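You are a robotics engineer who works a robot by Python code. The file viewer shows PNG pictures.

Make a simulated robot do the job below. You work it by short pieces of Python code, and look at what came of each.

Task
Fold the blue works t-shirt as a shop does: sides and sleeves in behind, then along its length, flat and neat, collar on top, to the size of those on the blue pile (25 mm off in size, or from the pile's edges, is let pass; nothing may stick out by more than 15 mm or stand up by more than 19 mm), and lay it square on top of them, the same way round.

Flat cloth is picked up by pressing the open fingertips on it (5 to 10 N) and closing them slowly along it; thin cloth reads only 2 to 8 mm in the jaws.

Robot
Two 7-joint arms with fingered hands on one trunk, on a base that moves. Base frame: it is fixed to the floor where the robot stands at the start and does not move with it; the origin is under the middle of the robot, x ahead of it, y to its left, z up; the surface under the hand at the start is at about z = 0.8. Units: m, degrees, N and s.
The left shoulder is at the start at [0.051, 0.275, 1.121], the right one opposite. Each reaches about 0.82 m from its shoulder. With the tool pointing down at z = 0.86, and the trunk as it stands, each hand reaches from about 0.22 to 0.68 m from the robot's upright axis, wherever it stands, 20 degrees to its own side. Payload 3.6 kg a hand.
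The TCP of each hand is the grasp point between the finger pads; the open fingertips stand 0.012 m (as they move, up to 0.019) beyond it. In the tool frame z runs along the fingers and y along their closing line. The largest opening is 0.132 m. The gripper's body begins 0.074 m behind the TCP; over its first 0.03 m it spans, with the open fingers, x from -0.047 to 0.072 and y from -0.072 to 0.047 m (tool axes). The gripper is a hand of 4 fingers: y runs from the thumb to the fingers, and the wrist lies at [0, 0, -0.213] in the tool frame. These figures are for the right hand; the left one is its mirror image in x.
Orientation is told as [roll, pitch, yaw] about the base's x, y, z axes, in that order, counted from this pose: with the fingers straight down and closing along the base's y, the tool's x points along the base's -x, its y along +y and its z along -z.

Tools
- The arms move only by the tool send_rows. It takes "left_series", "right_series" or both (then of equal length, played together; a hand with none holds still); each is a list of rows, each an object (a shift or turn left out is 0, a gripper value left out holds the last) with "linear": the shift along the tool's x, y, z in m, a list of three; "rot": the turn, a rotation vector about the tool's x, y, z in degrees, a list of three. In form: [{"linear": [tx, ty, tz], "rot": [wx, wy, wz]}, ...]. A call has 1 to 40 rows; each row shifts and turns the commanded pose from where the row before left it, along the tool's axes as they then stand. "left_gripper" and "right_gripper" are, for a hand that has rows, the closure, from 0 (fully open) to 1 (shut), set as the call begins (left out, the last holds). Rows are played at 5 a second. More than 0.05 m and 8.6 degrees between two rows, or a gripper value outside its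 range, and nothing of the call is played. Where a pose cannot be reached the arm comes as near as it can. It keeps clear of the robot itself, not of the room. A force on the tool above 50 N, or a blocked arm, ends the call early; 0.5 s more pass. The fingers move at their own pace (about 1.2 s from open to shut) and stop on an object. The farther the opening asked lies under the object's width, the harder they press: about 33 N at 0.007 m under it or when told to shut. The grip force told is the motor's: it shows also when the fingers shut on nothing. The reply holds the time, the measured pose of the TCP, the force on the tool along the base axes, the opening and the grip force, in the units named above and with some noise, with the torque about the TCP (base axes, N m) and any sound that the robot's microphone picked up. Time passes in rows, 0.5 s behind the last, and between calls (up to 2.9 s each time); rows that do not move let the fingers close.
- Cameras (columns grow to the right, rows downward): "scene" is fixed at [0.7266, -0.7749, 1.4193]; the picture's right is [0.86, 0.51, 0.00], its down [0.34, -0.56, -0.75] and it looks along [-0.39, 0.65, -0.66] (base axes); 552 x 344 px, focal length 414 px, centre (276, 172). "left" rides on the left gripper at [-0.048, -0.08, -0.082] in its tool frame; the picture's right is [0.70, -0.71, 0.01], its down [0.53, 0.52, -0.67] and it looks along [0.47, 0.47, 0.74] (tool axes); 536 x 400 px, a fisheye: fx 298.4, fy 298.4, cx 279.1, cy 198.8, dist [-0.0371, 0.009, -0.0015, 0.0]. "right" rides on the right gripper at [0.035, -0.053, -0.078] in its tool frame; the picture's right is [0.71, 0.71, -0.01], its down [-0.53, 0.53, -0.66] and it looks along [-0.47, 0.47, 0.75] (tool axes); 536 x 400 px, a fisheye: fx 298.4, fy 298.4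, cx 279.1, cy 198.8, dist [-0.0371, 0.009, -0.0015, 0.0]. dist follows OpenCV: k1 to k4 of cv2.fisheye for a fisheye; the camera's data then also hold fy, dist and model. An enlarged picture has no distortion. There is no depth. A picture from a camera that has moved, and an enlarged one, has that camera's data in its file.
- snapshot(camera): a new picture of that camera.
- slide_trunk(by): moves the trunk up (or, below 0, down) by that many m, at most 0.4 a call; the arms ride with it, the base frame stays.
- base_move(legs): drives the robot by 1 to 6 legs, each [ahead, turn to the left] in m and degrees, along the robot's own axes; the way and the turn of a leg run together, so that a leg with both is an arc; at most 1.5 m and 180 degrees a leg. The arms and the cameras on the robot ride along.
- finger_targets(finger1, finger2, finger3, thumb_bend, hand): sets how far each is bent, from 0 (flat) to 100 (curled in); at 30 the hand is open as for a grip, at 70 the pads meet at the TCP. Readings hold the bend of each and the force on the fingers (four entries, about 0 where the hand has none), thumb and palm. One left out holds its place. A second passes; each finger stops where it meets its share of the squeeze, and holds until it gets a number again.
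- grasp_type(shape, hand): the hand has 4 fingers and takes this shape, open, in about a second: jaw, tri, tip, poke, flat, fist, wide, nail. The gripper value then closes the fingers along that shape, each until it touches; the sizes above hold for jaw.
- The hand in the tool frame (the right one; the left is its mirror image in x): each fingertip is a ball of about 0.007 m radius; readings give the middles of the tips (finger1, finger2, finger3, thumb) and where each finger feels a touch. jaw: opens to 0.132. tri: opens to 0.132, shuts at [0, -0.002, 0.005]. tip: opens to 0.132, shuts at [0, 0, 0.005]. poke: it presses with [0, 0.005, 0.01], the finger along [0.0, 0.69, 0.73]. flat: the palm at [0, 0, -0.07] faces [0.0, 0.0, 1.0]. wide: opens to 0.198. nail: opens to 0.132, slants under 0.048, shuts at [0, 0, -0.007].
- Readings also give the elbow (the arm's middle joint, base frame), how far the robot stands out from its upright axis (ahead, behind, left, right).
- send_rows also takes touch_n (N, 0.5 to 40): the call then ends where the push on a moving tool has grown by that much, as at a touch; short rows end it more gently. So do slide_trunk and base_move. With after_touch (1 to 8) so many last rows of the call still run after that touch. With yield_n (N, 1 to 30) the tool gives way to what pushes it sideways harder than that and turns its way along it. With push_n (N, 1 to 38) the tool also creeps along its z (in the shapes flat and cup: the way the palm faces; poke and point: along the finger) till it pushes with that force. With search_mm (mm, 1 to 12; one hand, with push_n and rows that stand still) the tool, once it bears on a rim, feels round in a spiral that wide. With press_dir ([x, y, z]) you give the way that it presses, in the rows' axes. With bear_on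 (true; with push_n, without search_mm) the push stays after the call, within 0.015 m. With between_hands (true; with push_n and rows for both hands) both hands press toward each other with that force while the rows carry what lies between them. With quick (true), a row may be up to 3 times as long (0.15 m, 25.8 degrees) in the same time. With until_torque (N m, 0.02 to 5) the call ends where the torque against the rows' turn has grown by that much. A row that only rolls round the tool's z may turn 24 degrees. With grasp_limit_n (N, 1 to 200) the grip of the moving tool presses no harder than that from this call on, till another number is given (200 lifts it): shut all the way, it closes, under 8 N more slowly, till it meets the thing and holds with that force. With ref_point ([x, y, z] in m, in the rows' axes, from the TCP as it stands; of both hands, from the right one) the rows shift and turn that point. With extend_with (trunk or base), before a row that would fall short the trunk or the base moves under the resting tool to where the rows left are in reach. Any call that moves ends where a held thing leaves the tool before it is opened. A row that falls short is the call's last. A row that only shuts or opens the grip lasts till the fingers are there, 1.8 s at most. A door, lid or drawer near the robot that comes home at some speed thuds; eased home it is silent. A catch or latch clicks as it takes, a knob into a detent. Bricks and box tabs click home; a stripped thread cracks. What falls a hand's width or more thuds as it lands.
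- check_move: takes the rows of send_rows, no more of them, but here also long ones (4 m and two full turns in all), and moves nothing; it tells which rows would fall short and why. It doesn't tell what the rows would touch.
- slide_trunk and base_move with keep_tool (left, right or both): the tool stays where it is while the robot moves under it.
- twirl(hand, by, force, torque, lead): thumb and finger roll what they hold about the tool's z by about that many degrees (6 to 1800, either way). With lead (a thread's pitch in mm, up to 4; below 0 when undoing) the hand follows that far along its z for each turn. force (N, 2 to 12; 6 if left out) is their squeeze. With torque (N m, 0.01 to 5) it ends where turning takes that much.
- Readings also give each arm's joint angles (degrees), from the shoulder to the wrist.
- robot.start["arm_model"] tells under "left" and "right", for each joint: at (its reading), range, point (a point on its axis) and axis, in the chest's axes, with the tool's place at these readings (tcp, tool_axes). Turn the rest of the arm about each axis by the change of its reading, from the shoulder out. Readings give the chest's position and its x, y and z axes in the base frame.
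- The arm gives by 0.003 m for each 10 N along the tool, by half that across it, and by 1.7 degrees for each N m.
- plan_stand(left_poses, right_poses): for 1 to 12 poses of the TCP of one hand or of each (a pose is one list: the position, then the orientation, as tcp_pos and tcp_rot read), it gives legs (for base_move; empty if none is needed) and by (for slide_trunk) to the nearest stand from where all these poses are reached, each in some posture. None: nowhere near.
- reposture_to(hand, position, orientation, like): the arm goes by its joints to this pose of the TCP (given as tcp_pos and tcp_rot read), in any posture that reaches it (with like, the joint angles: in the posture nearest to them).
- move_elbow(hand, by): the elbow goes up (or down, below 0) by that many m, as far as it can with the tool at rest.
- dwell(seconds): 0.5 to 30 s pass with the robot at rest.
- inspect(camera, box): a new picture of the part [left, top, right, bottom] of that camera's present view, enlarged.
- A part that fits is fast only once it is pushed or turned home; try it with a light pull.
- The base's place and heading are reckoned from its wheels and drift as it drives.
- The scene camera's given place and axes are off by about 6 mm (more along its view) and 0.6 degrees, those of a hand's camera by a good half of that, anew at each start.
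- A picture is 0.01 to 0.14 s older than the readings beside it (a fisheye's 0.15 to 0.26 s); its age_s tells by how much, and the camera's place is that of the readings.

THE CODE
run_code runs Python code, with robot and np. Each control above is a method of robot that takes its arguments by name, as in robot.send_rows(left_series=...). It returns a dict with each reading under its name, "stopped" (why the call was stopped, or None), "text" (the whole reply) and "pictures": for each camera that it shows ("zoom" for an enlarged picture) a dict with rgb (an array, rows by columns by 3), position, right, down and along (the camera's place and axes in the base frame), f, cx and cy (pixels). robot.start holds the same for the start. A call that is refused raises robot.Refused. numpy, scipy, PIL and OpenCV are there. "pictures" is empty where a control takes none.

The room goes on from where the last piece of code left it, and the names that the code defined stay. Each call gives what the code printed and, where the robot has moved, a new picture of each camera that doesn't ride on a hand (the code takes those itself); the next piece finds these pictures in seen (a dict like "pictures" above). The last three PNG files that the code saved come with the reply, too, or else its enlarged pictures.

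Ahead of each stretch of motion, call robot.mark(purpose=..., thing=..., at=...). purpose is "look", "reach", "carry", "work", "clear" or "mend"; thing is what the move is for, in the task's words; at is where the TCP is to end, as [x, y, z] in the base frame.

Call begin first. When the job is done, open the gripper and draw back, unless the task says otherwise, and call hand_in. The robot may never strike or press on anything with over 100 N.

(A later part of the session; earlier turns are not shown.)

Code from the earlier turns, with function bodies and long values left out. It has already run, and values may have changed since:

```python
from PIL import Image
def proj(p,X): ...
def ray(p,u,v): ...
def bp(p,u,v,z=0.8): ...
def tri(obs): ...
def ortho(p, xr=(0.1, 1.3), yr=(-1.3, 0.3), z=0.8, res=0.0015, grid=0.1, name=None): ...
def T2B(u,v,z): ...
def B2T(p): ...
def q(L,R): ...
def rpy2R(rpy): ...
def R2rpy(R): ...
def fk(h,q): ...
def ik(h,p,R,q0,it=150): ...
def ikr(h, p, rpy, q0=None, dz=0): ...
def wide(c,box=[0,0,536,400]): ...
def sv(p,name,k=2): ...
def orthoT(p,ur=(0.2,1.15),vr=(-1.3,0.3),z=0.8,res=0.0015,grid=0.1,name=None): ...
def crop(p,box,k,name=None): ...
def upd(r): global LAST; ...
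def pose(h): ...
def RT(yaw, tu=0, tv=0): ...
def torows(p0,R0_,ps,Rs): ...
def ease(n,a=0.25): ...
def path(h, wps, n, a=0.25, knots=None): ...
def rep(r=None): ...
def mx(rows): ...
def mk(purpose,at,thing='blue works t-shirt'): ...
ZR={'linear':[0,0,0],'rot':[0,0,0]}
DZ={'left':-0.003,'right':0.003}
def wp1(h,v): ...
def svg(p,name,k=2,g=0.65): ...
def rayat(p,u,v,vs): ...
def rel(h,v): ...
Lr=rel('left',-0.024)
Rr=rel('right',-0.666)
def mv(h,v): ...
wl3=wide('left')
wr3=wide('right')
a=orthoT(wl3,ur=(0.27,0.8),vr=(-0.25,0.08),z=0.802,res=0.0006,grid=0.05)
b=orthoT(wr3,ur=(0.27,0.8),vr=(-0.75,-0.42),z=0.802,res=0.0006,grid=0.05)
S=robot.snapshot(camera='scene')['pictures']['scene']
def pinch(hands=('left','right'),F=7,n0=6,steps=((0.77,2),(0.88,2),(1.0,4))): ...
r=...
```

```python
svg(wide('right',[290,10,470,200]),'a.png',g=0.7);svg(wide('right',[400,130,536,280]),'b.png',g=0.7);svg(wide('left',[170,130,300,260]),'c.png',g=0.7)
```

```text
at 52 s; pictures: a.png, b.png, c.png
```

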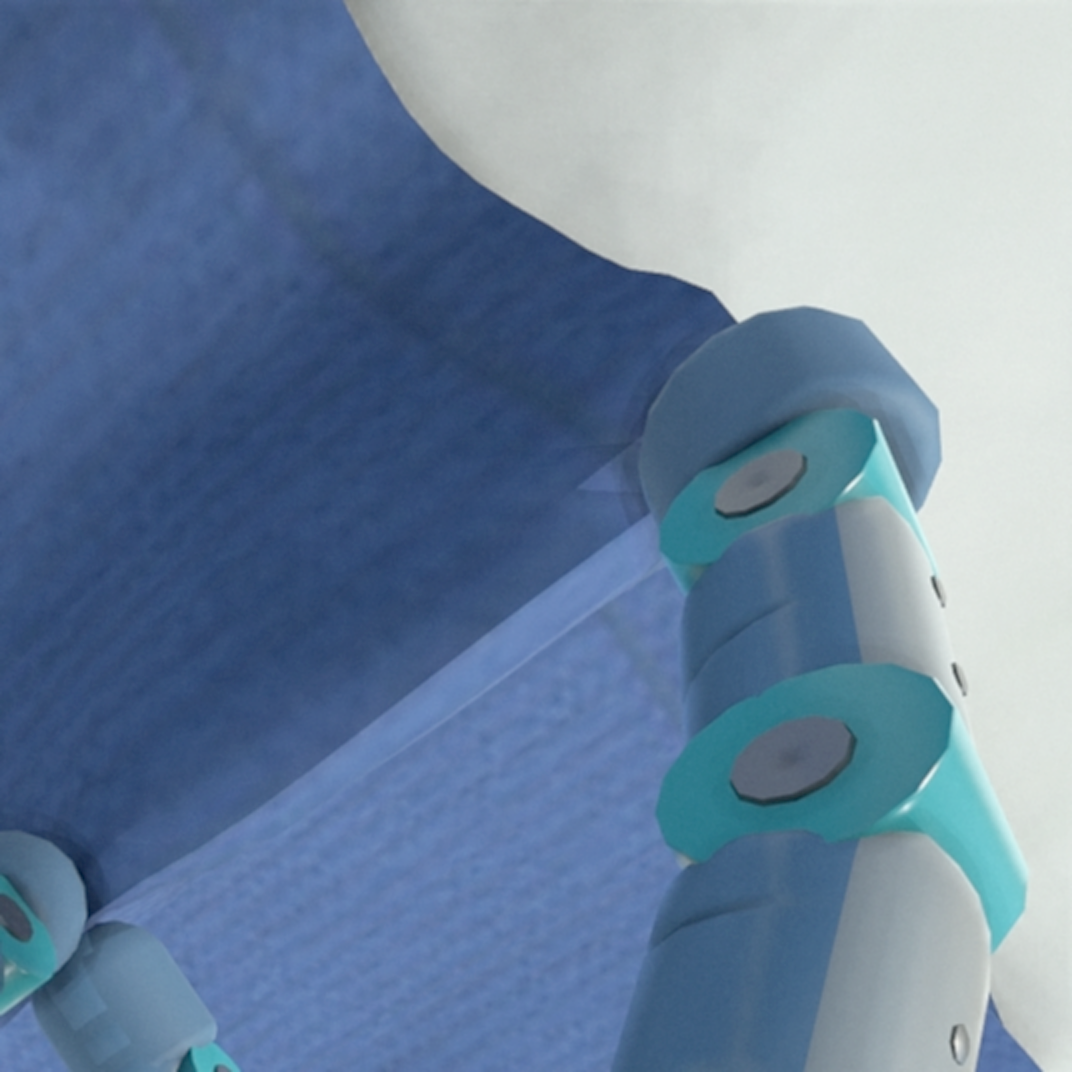

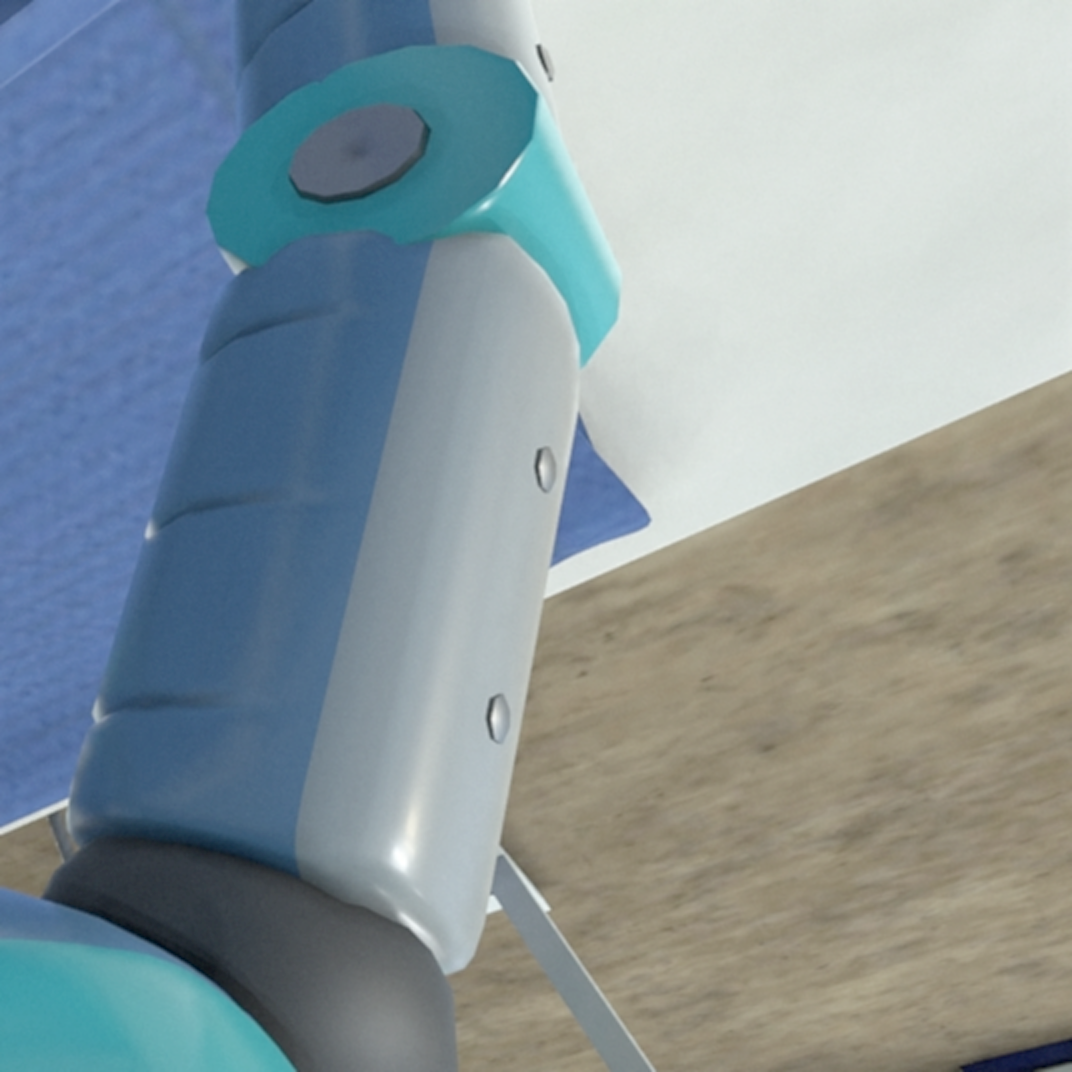

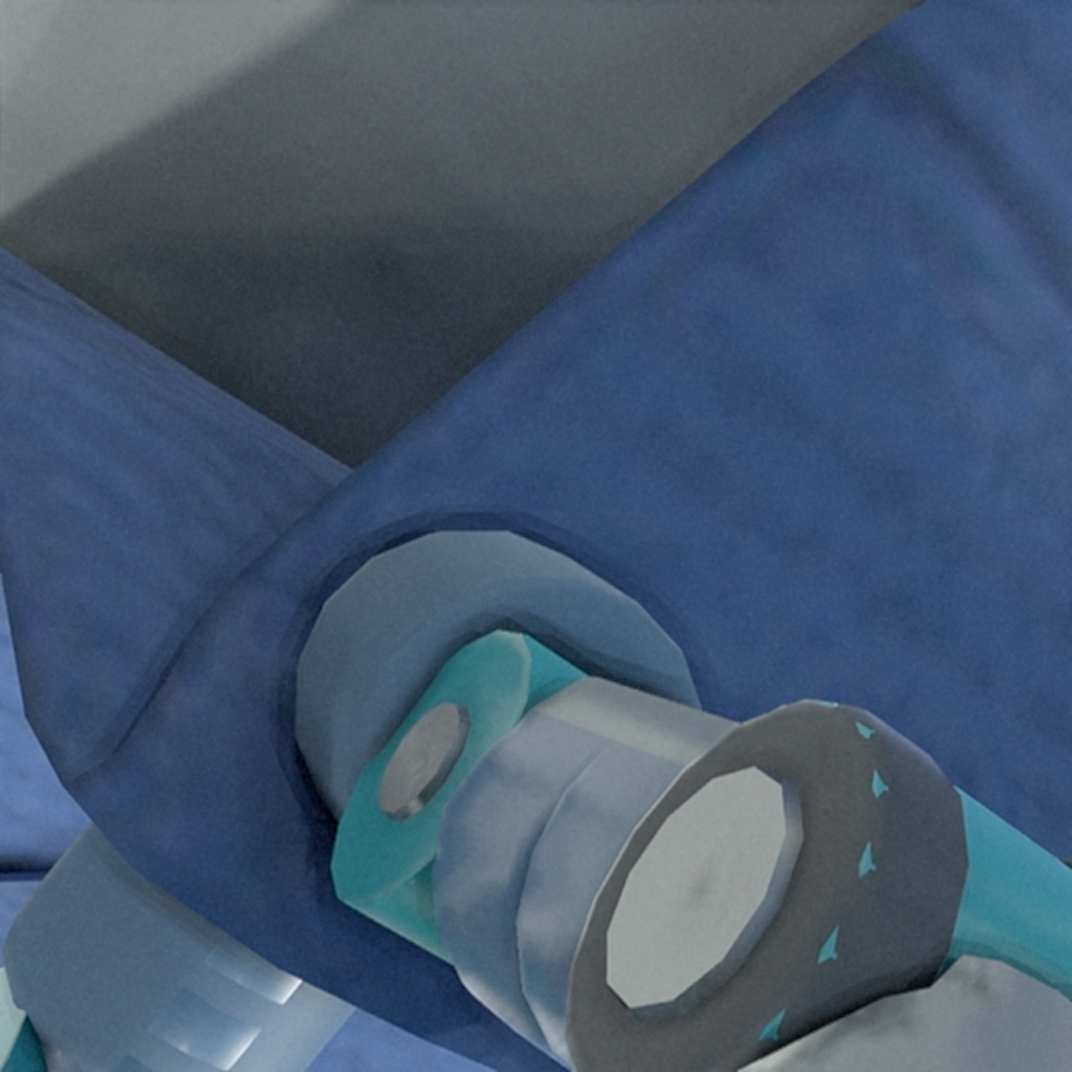

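```python
def up2(h,v0,v1,du): return path(h,[((0.455+du,v0,0.97+DZ[h]),RT(90)),((0.31+du,v1,1.072+DZ[h]),RT(90))],16)
Lr=up2('left',-0.027,-0.025,-0.002);Rr=up2('right',-0.587,-0.588,0.003)
c=robot.check_move(left_series=Lr,right_series=Rr)['text'];print(c[:200])
if c.startswith('every'):
    r=upd(robot.send_rows(left_series=Lr+[ZR]*2,right_series=Rr+[ZR]*2));rep()
    svg(wide('right'),'b.png',g=0.8);svg(wide('left'),'a.png',g=0.8);svg(robot.snapshot(camera='scene')['pictures']['scene'],'c.png',g=0.8)
```

```text
every row is in reach
left fingertips at the last pose, as now bent (base frame): [[0.311, 0.013, 1.065], [0.296, -0.062, 1.068], [0.292, -0.138, 1.064], [0.309, -0.064, 1.067]]
right fingertips at th
t 56.3 stopped None
left [ 0.3069 -0.0245  1.068 ] rot [-0.1, -0.1, 83.0] F [-0.5 -0.4 -0.5] open 0.0156 grip 33.3 q [ 89. 106. -51. 138. -53.  98.  61.]
right [ 0.3116 -0.5887  1.0732] rot [-0.1, -0.1, 82.7] F [ 0.3  0.6 -0.5] open 0.0 grip 33.2 q [100.  75. -56. 132. -56.  98.  82.]
at 57 s; pictures: scene, b.png, a.png, c.png
```

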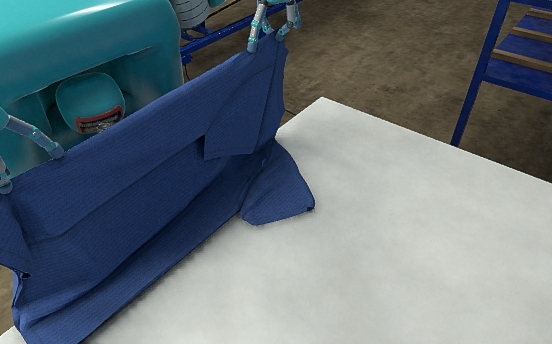

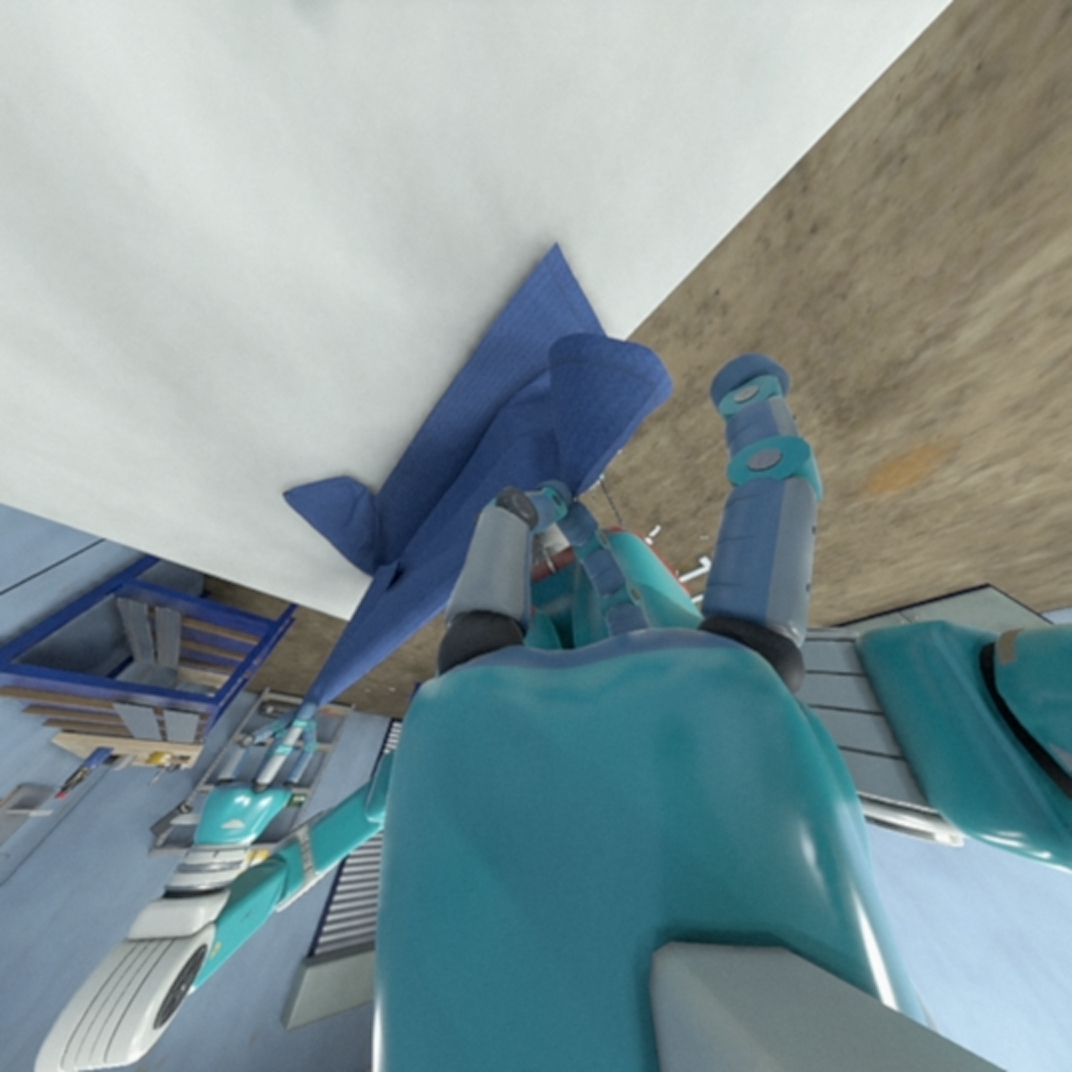

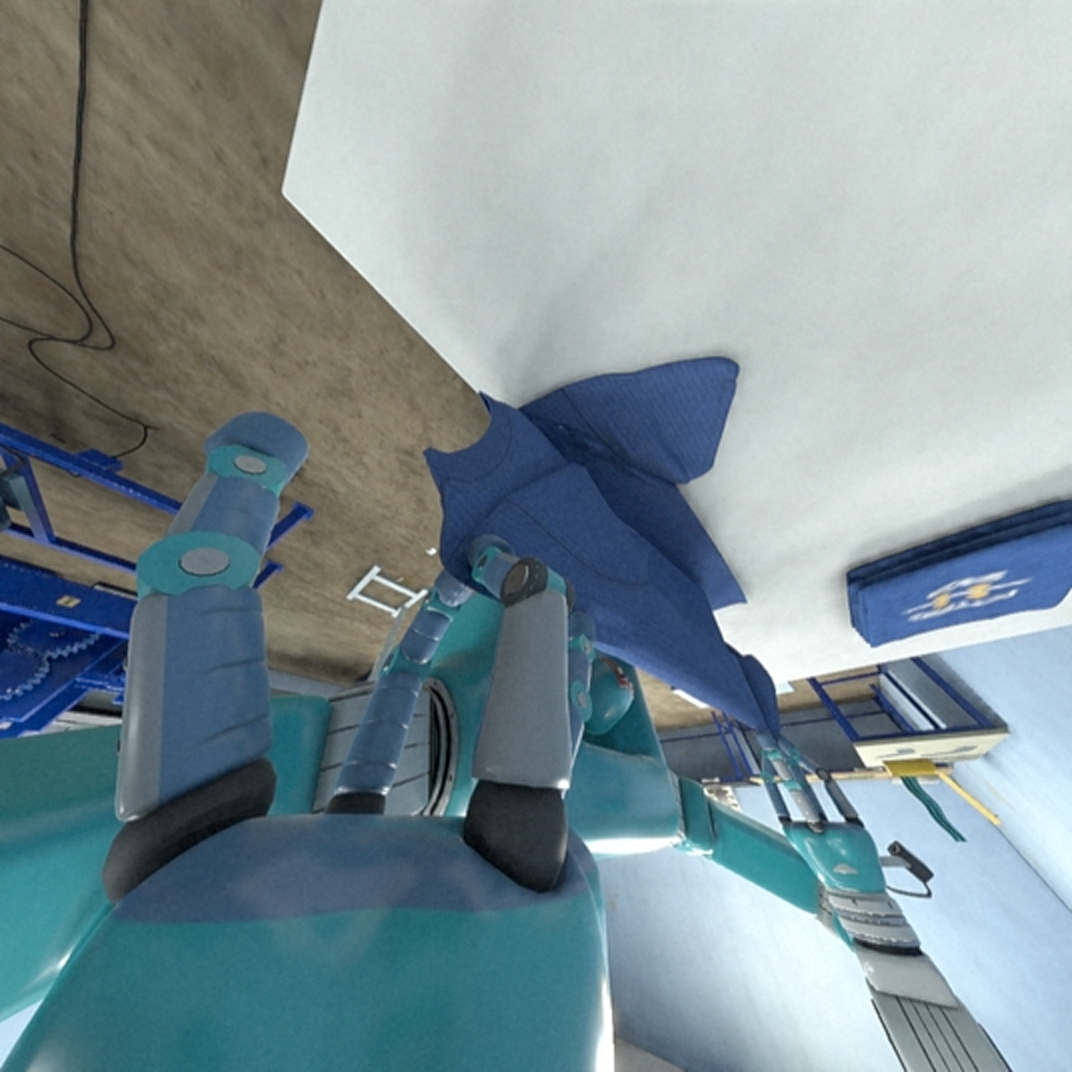

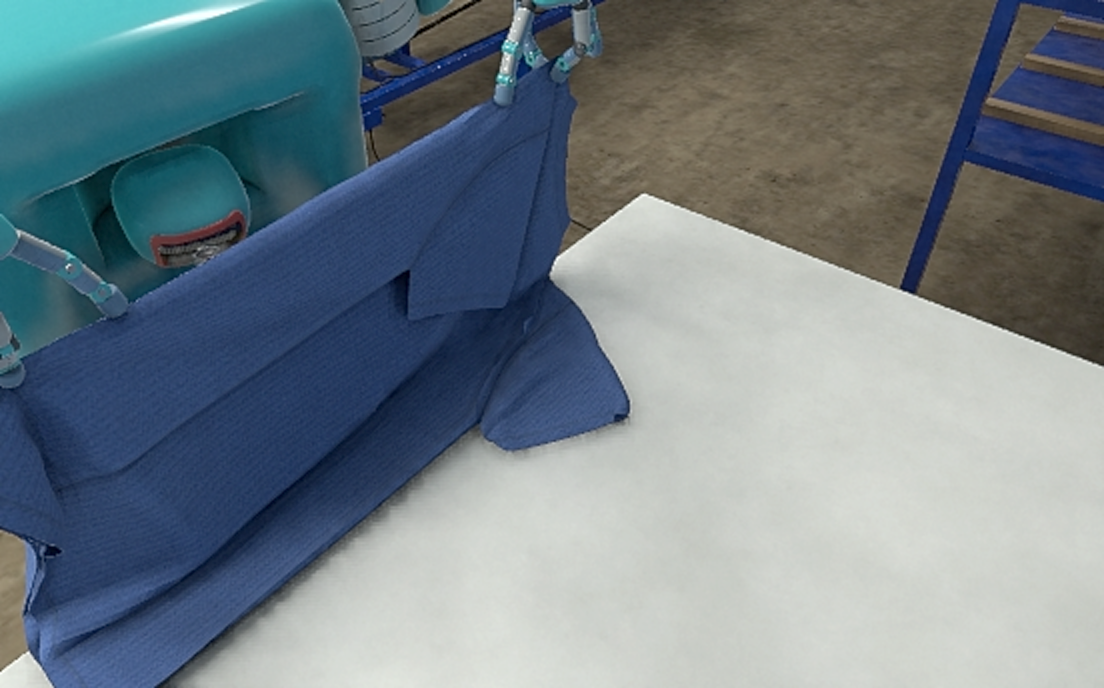

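```python
svg(wide('scene',[0,170,200,344]),'a.png',g=0.55);svg(wide('scene',[140,60,330,240]),'b.png',g=0.55);svg(wide('right',[150,30,420,260]),'c.png',g=0.6)
```

```text
at 57 s; pictures: a.png, b.png, c.png
```

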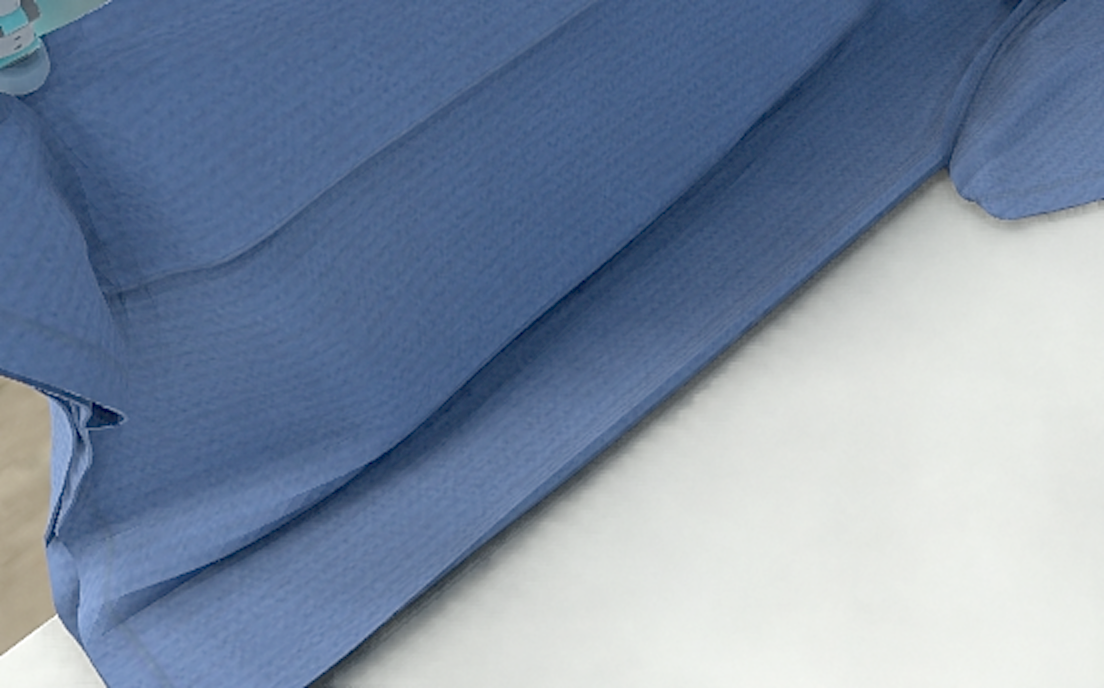

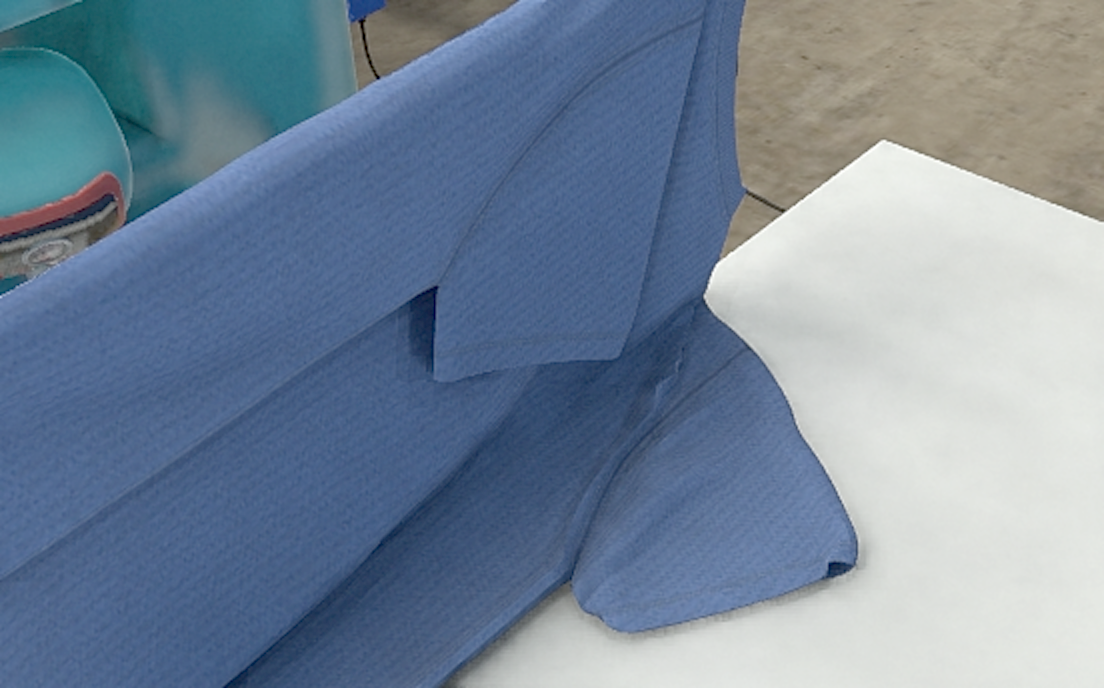

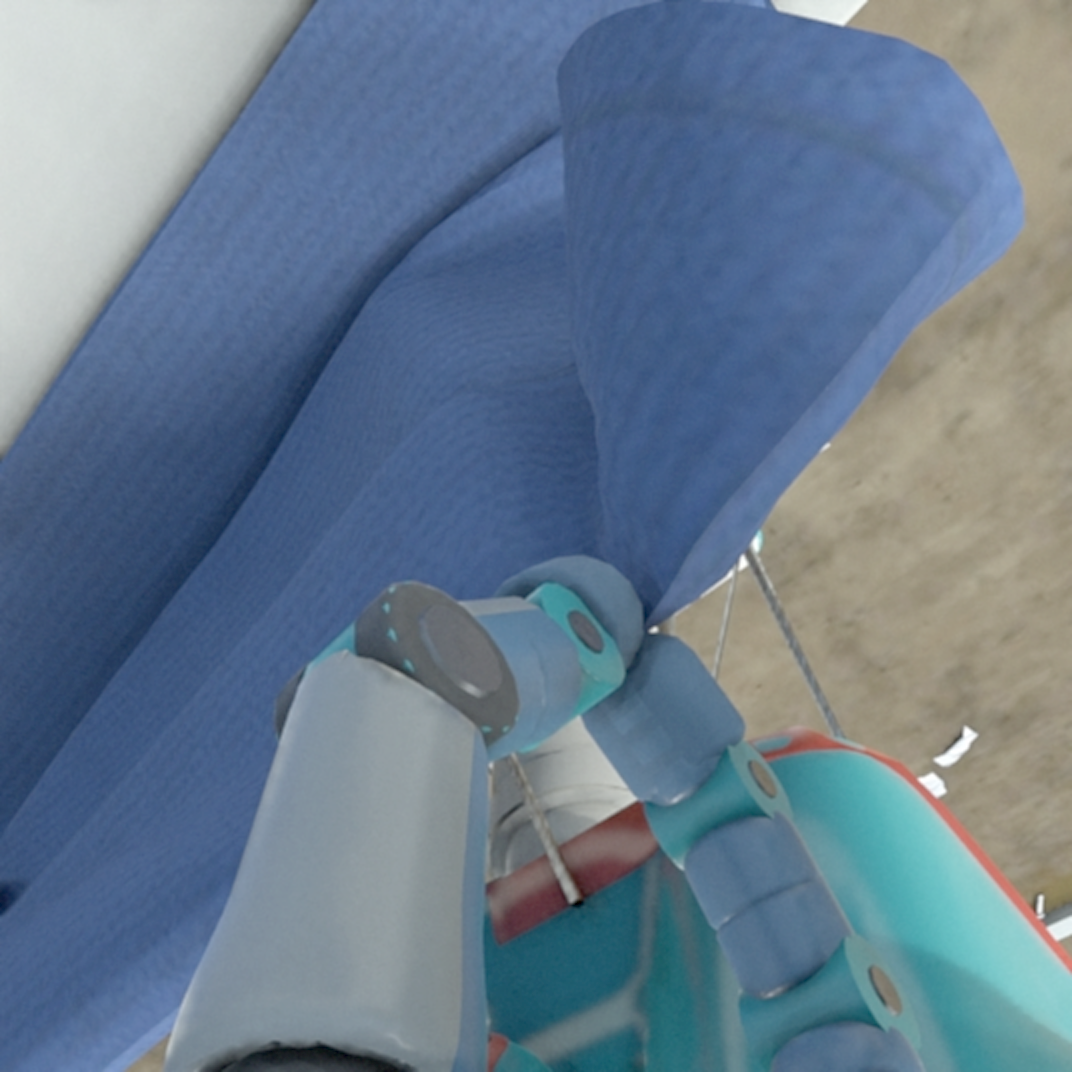

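```python
mk('mend',(0.535,-0.505,0.92))
def dn(h,v,du): return path(h,[((0.312+du,v,1.072+DZ[h]),RT(90))],7)
r=upd(robot.send_rows(left_series=dn('left',0.058,-0.002),right_series=dn('right',-0.505,0.003)));rep()
svg(robot.snapshot(camera='scene')['pictures']['scene'],'a.png',g=0.7)
def dn(h,v,du): return path(h,[((0.43+du,v,0.985+DZ[h]),RT(90)),((0.525+du,v,0.915+DZ[h]),RT(90))],14)
r=upd(robot.send_rows(left_series=dn('left',0.058,-0.002),right_series=dn('right',-0.505,0.003)));rep()
svg(wide('right'),'b.png',g=0.7);svg(robot.snapshot(camera='scene')['pictures']['scene'],'c.png',g=0.7)
```

```text
t 58.9 stopped None
left [0.3104 0.0581 1.0689] rot [0.0, 0.0, 82.5] F [-0.9 -0.9 -0.5] open 0.0156 grip 33.5 q [ 87. 120. -60. 131. -57.  98.  38.]
right [ 0.3149 -0.5049  1.075 ] rot [-0.2, 0.1, 82.7] F [ 0.1  0.6 -0.3] open 0.0 grip 33.0 q [106.  57. -60. 127. -59.  96.  94.]
t 63.0 stopped None
left [0.524  0.0584 0.9124] rot [-0.1, -0.1, 82.9] F [-0.8 -0.4 -0.1] open 0.0156 grip 33.2 q [ 75.  83. -73.  96. -82.  84.  32.]
right [ 0.5286 -0.5037  0.9184] rot [-0.3, 0.1, 83.2] F [ 0.1  0.8 -0.4] open 0.0 grip 32.6 q [ 90.  41. -76.  87. -86.  88.  61.]
at 65 s; pictures: scene, a.png, b.png, c.png
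```

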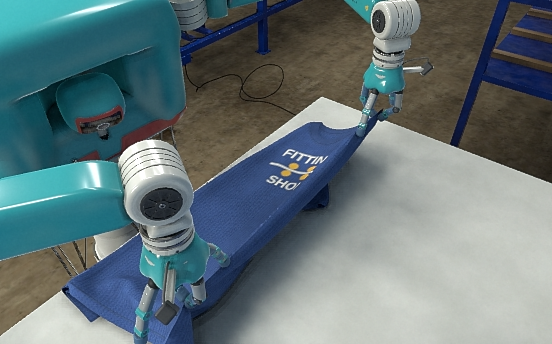

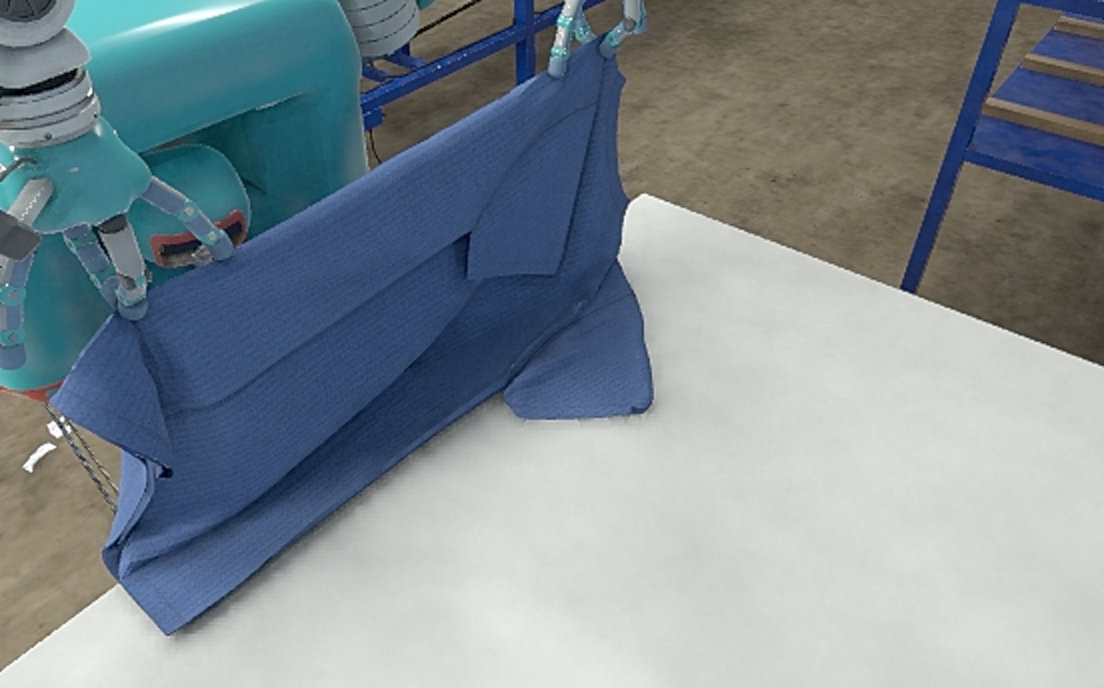

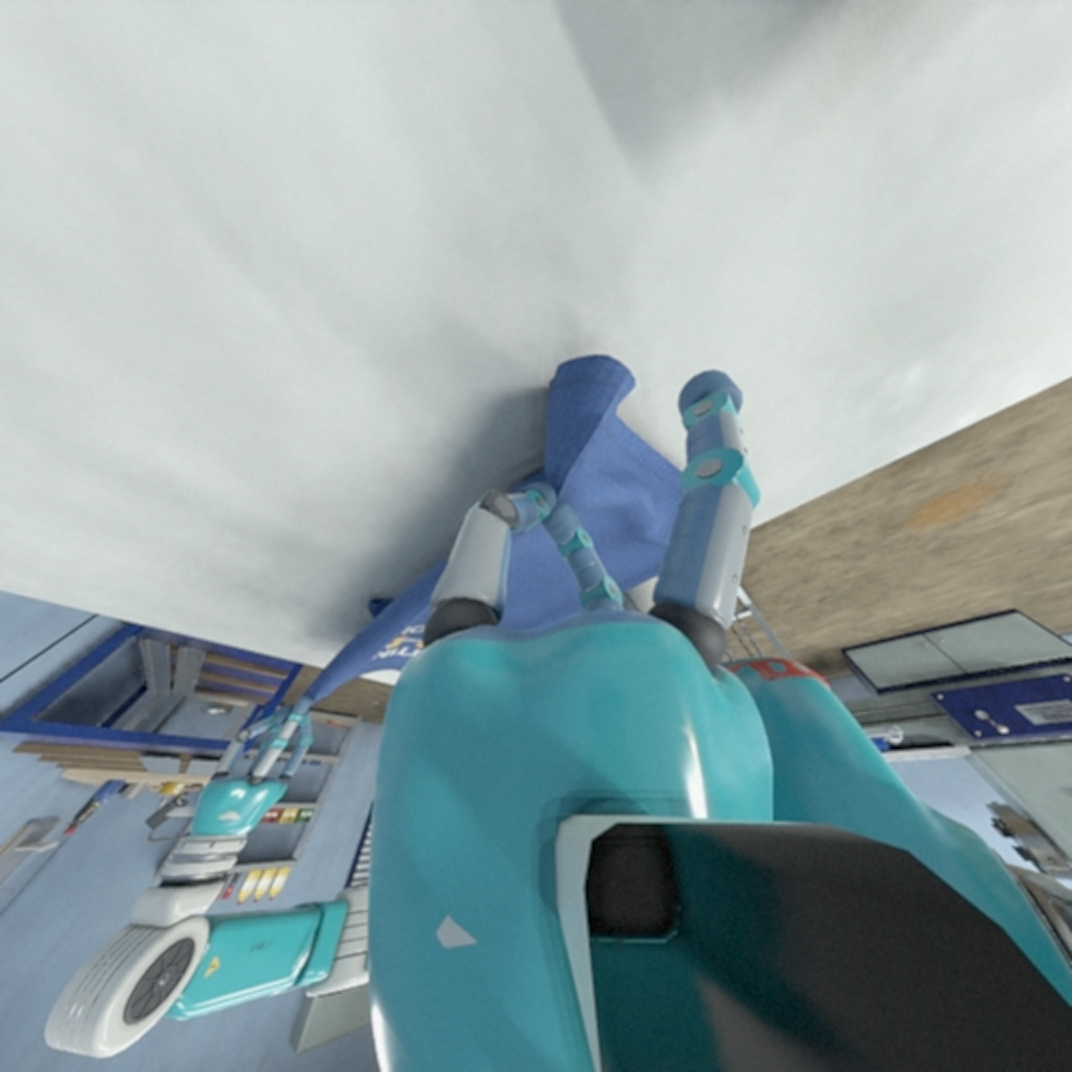

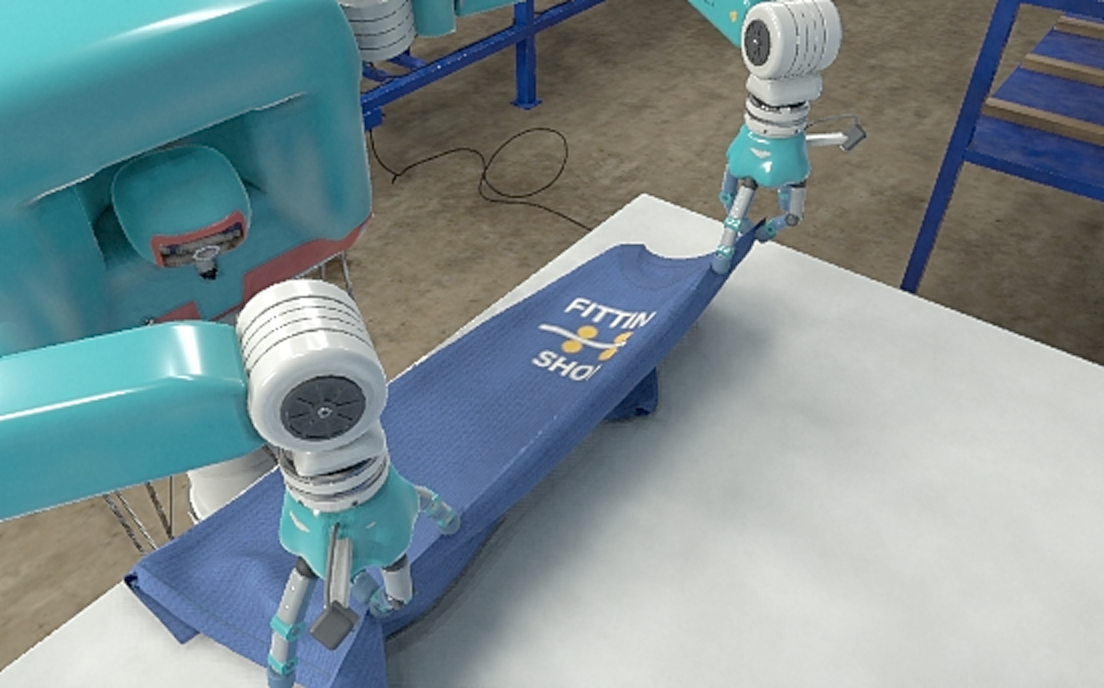

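```python
svg(wide('scene',[50,220,290,344]),'a.png',g=0.55);svg(wide('right',[220,20,460,260]),'b.png',g=0.55);svg(wide('left'),'c.png',g=0.6)
```

```text
at 67 s; pictures: a.png, b.png, c.png
```

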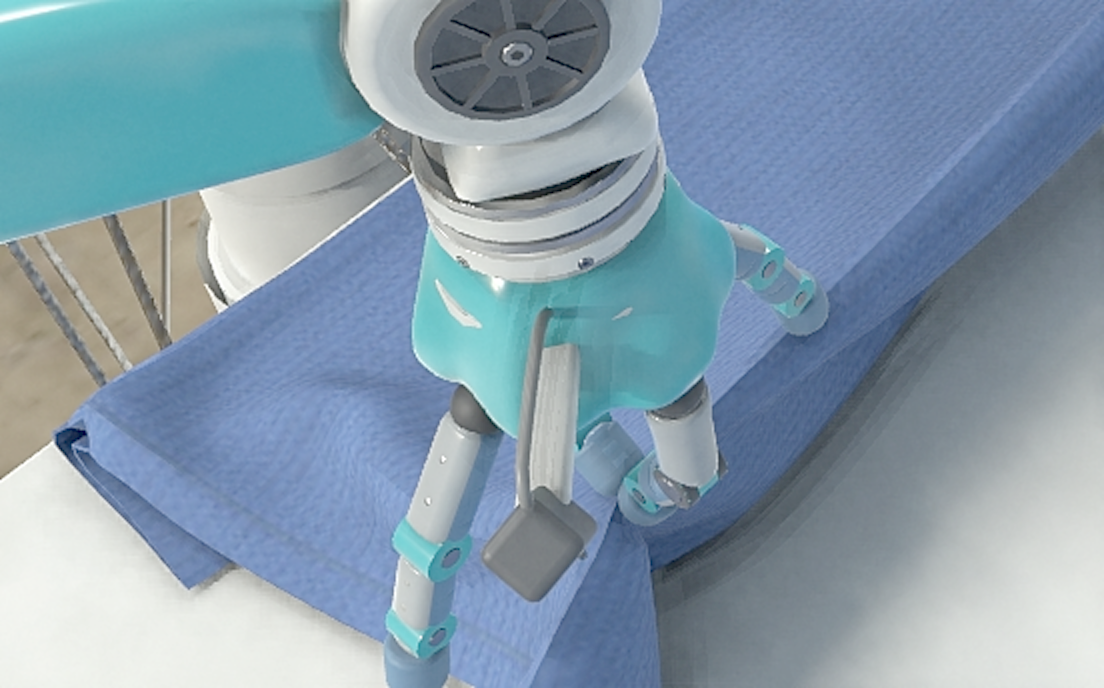

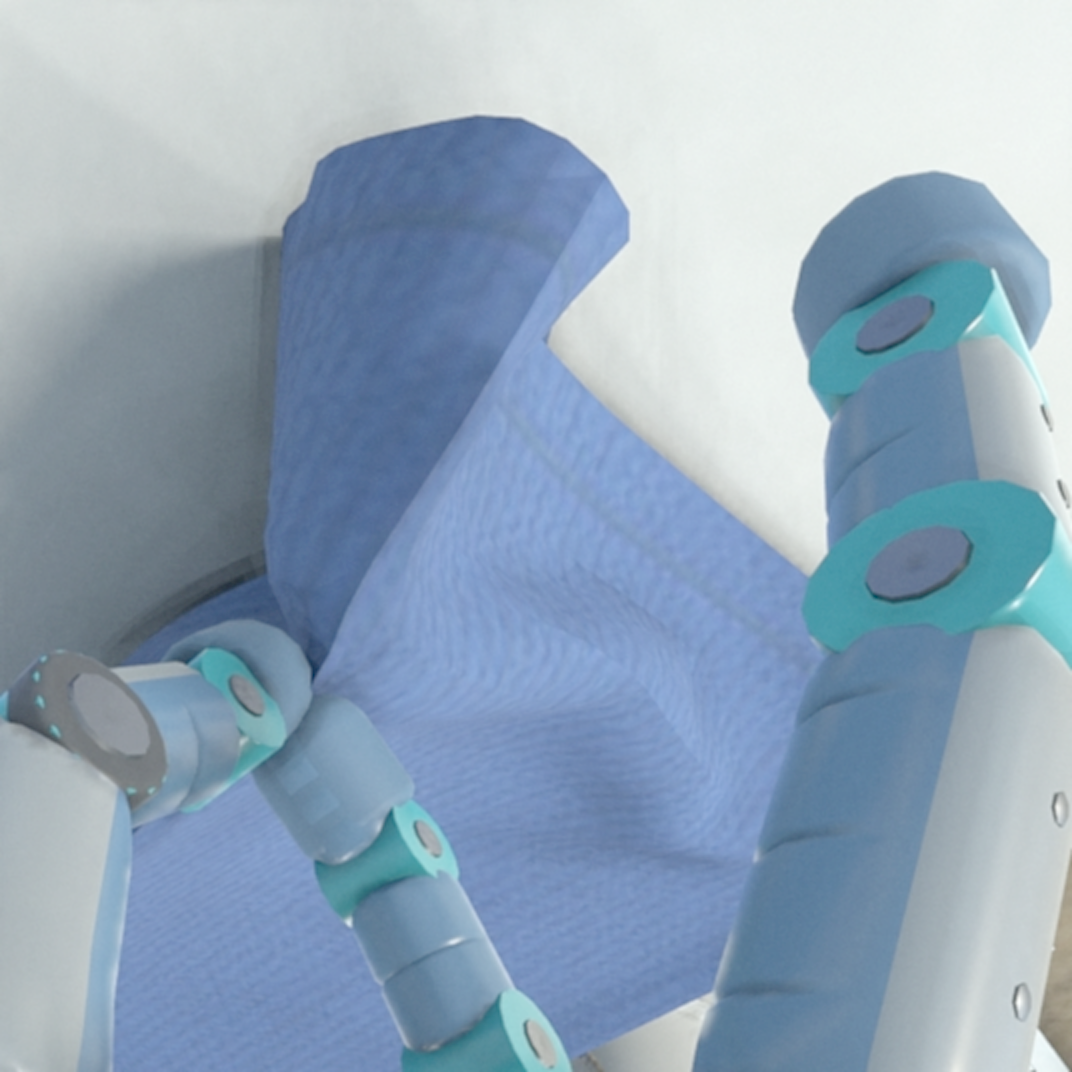

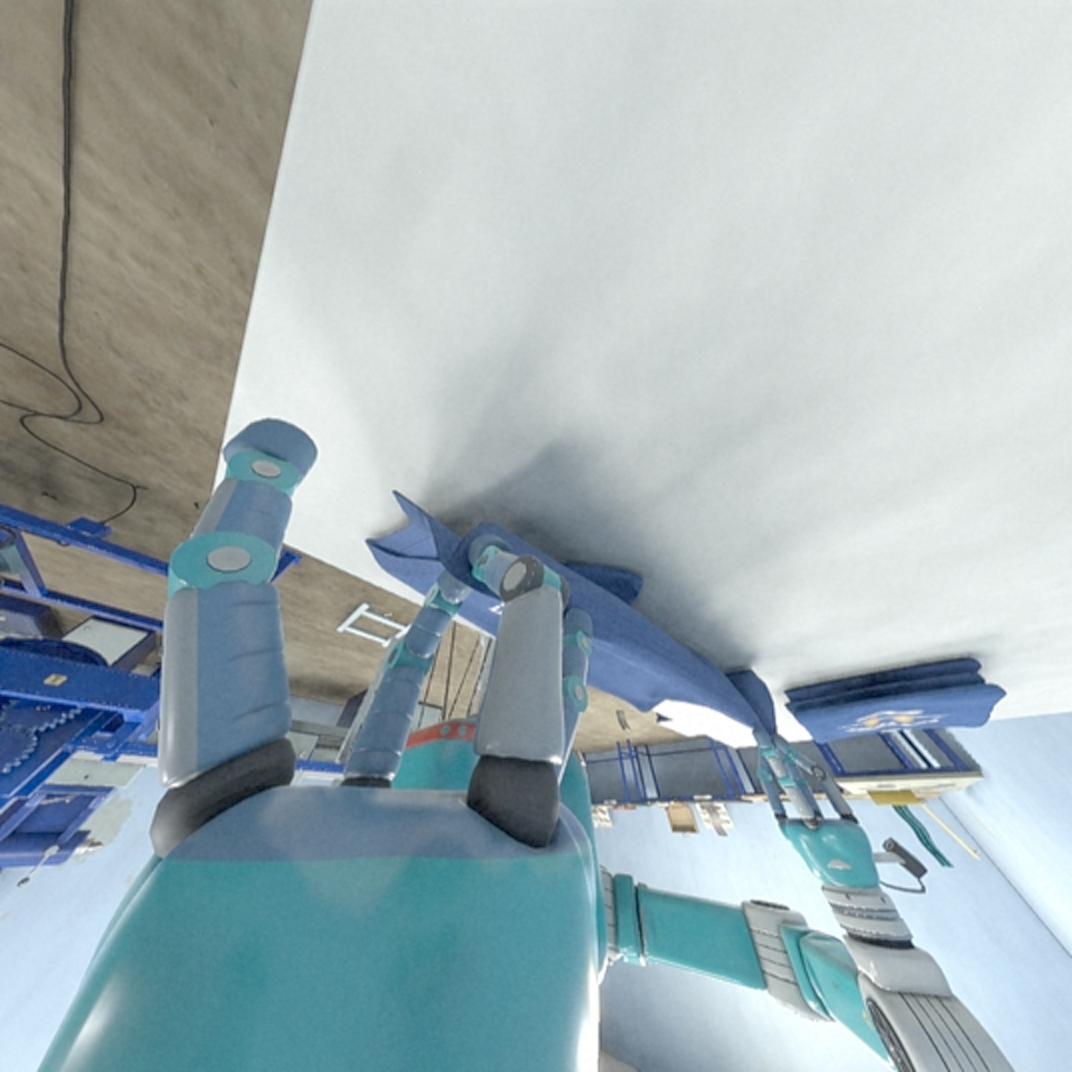

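```python
mk('mend',(0.46,-0.50,0.84))
r=upd(robot.send_rows(left_series=path('left',[((0.515,0.055,0.89),RT(90))],9),right_series=path('right',[((0.505,-0.502,0.878),RT(90)),((0.46,-0.50,0.843),RT(90))],9)));rep()
svg(wide('scene',[50,200,310,344]),'a.png',g=0.55);svg(wide('right'),'b.png',g=0.6)
```

```text
t 69.5 stopped None
left [0.5148 0.0546 0.8905] rot [-0.2, -0.1, 82.9] F [-0.8  0.2 -0.2] open 0.0156 grip 33.1 q [ 73.  83. -73.  98. -84.  80.  34.]
right [ 0.4601 -0.4999  0.8422] rot [0.1, -0.3, 82.7] F [0.5 0.7 0.1] open 0.0 grip 33.2 q [ 83.  44. -79. 104. -93.  81.  74.]
at 70 s; pictures: scene, a.png, b.png
```

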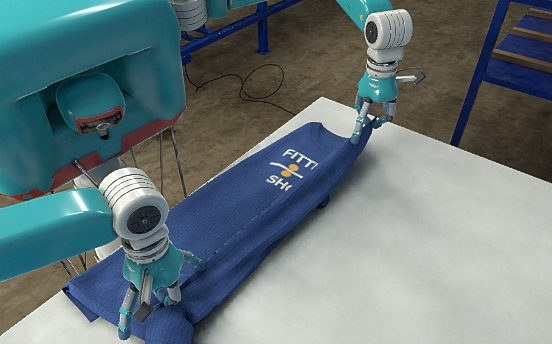

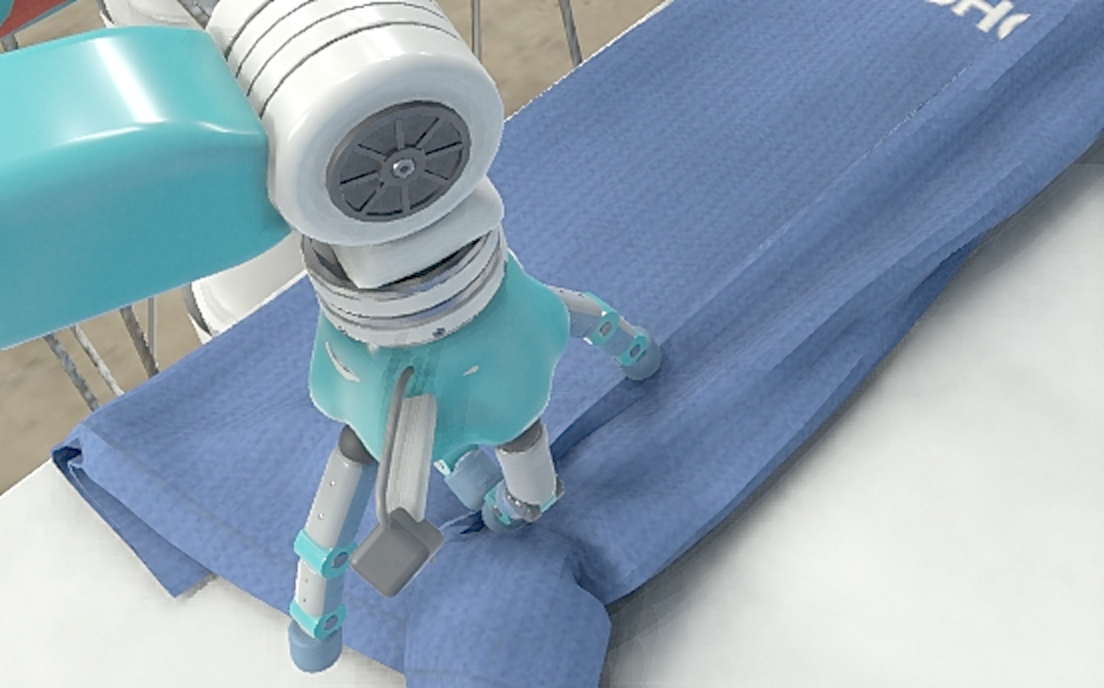

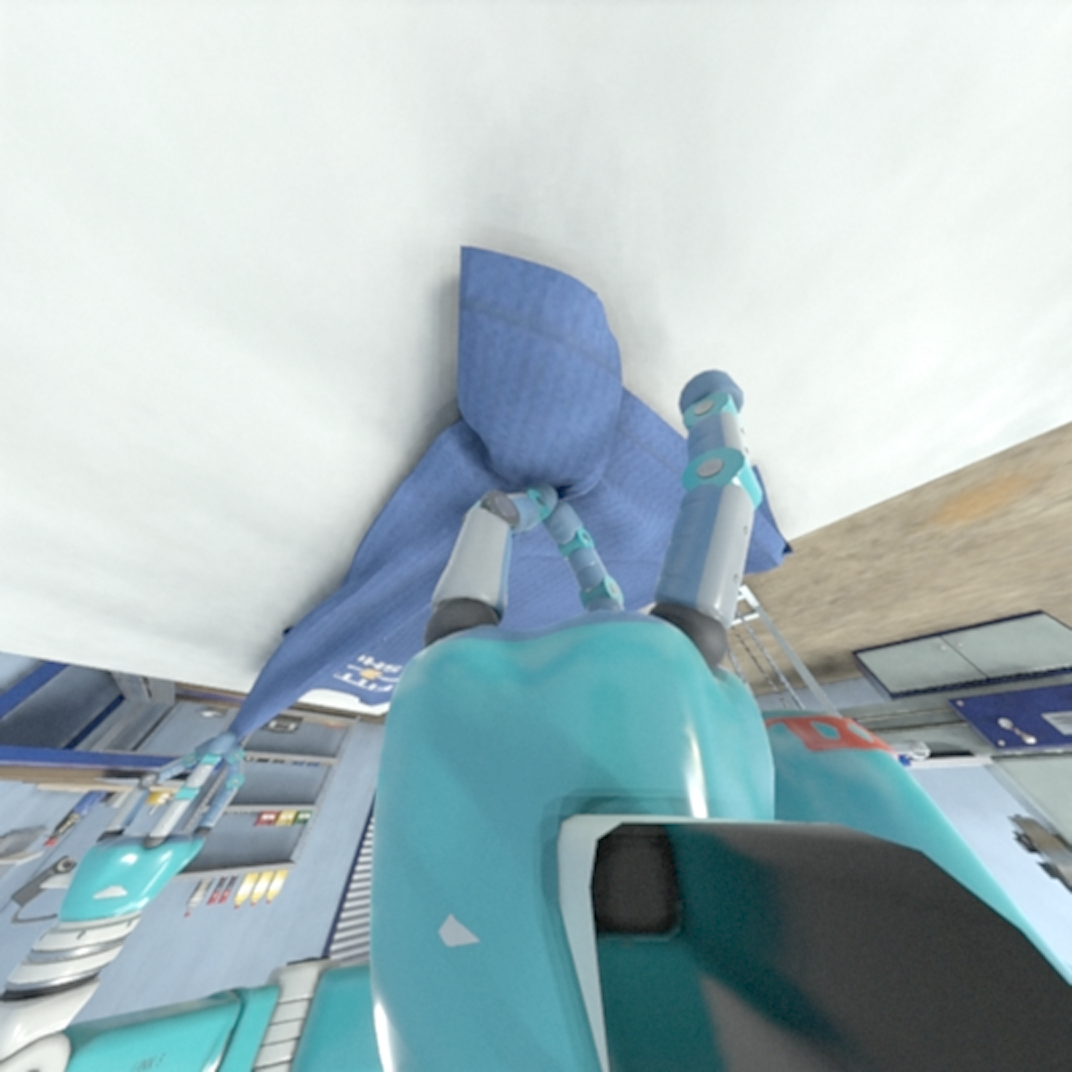

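```python
w=wide('right');print(B2T(bp(w,231,123.5,0.808)),B2T(bp(w,229,200,0.81)),B2T(bp(w,299,146,0.82)))
mk('mend',(0.54,-0.56,0.90))
r=upd(robot.send_rows(right_series=[ZR]*2+path('right',[((0.465,-0.505,0.885),RT(90)),((0.535,-0.55,0.905),RT(90))],7),right_gripper=0.66));rep()
w=wide('right');svg(w,'a.png',g=0.6);orthoT(w,ur=(0.27,0.75),vr=(-0.75,-0.3),z=0.808,res=0.0005,grid=0.05,name='b.png');svg(wide('scene',[50,200,310,344]),'c.png',g=0.55)
```

```text
[ 0.54991062 -0.54613547  0.808     ] [ 0.52382574 -0.50429865  0.81      ] [ 0.50806534 -0.57128633  0.82      ]
t 72.4 stopped None
left [0.5148 0.0546 0.8905] rot [-0.2, -0.1, 82.9] F [-0.6  0.2 -0.3] open 0.0156 grip 32.9 q [ 73.  83. -73.  98. -84.  80.  34.]
right [ 0.535  -0.55    0.9058] rot [0.2, 0.2, 82.7] F [-0.   0.1 -0.2] open 0.0456 grip 0.1 q [ 87.  46. -75.  88. -86.  87.  56.]
at 72 s; pictures: scene, a.png, b.png, c.png
```

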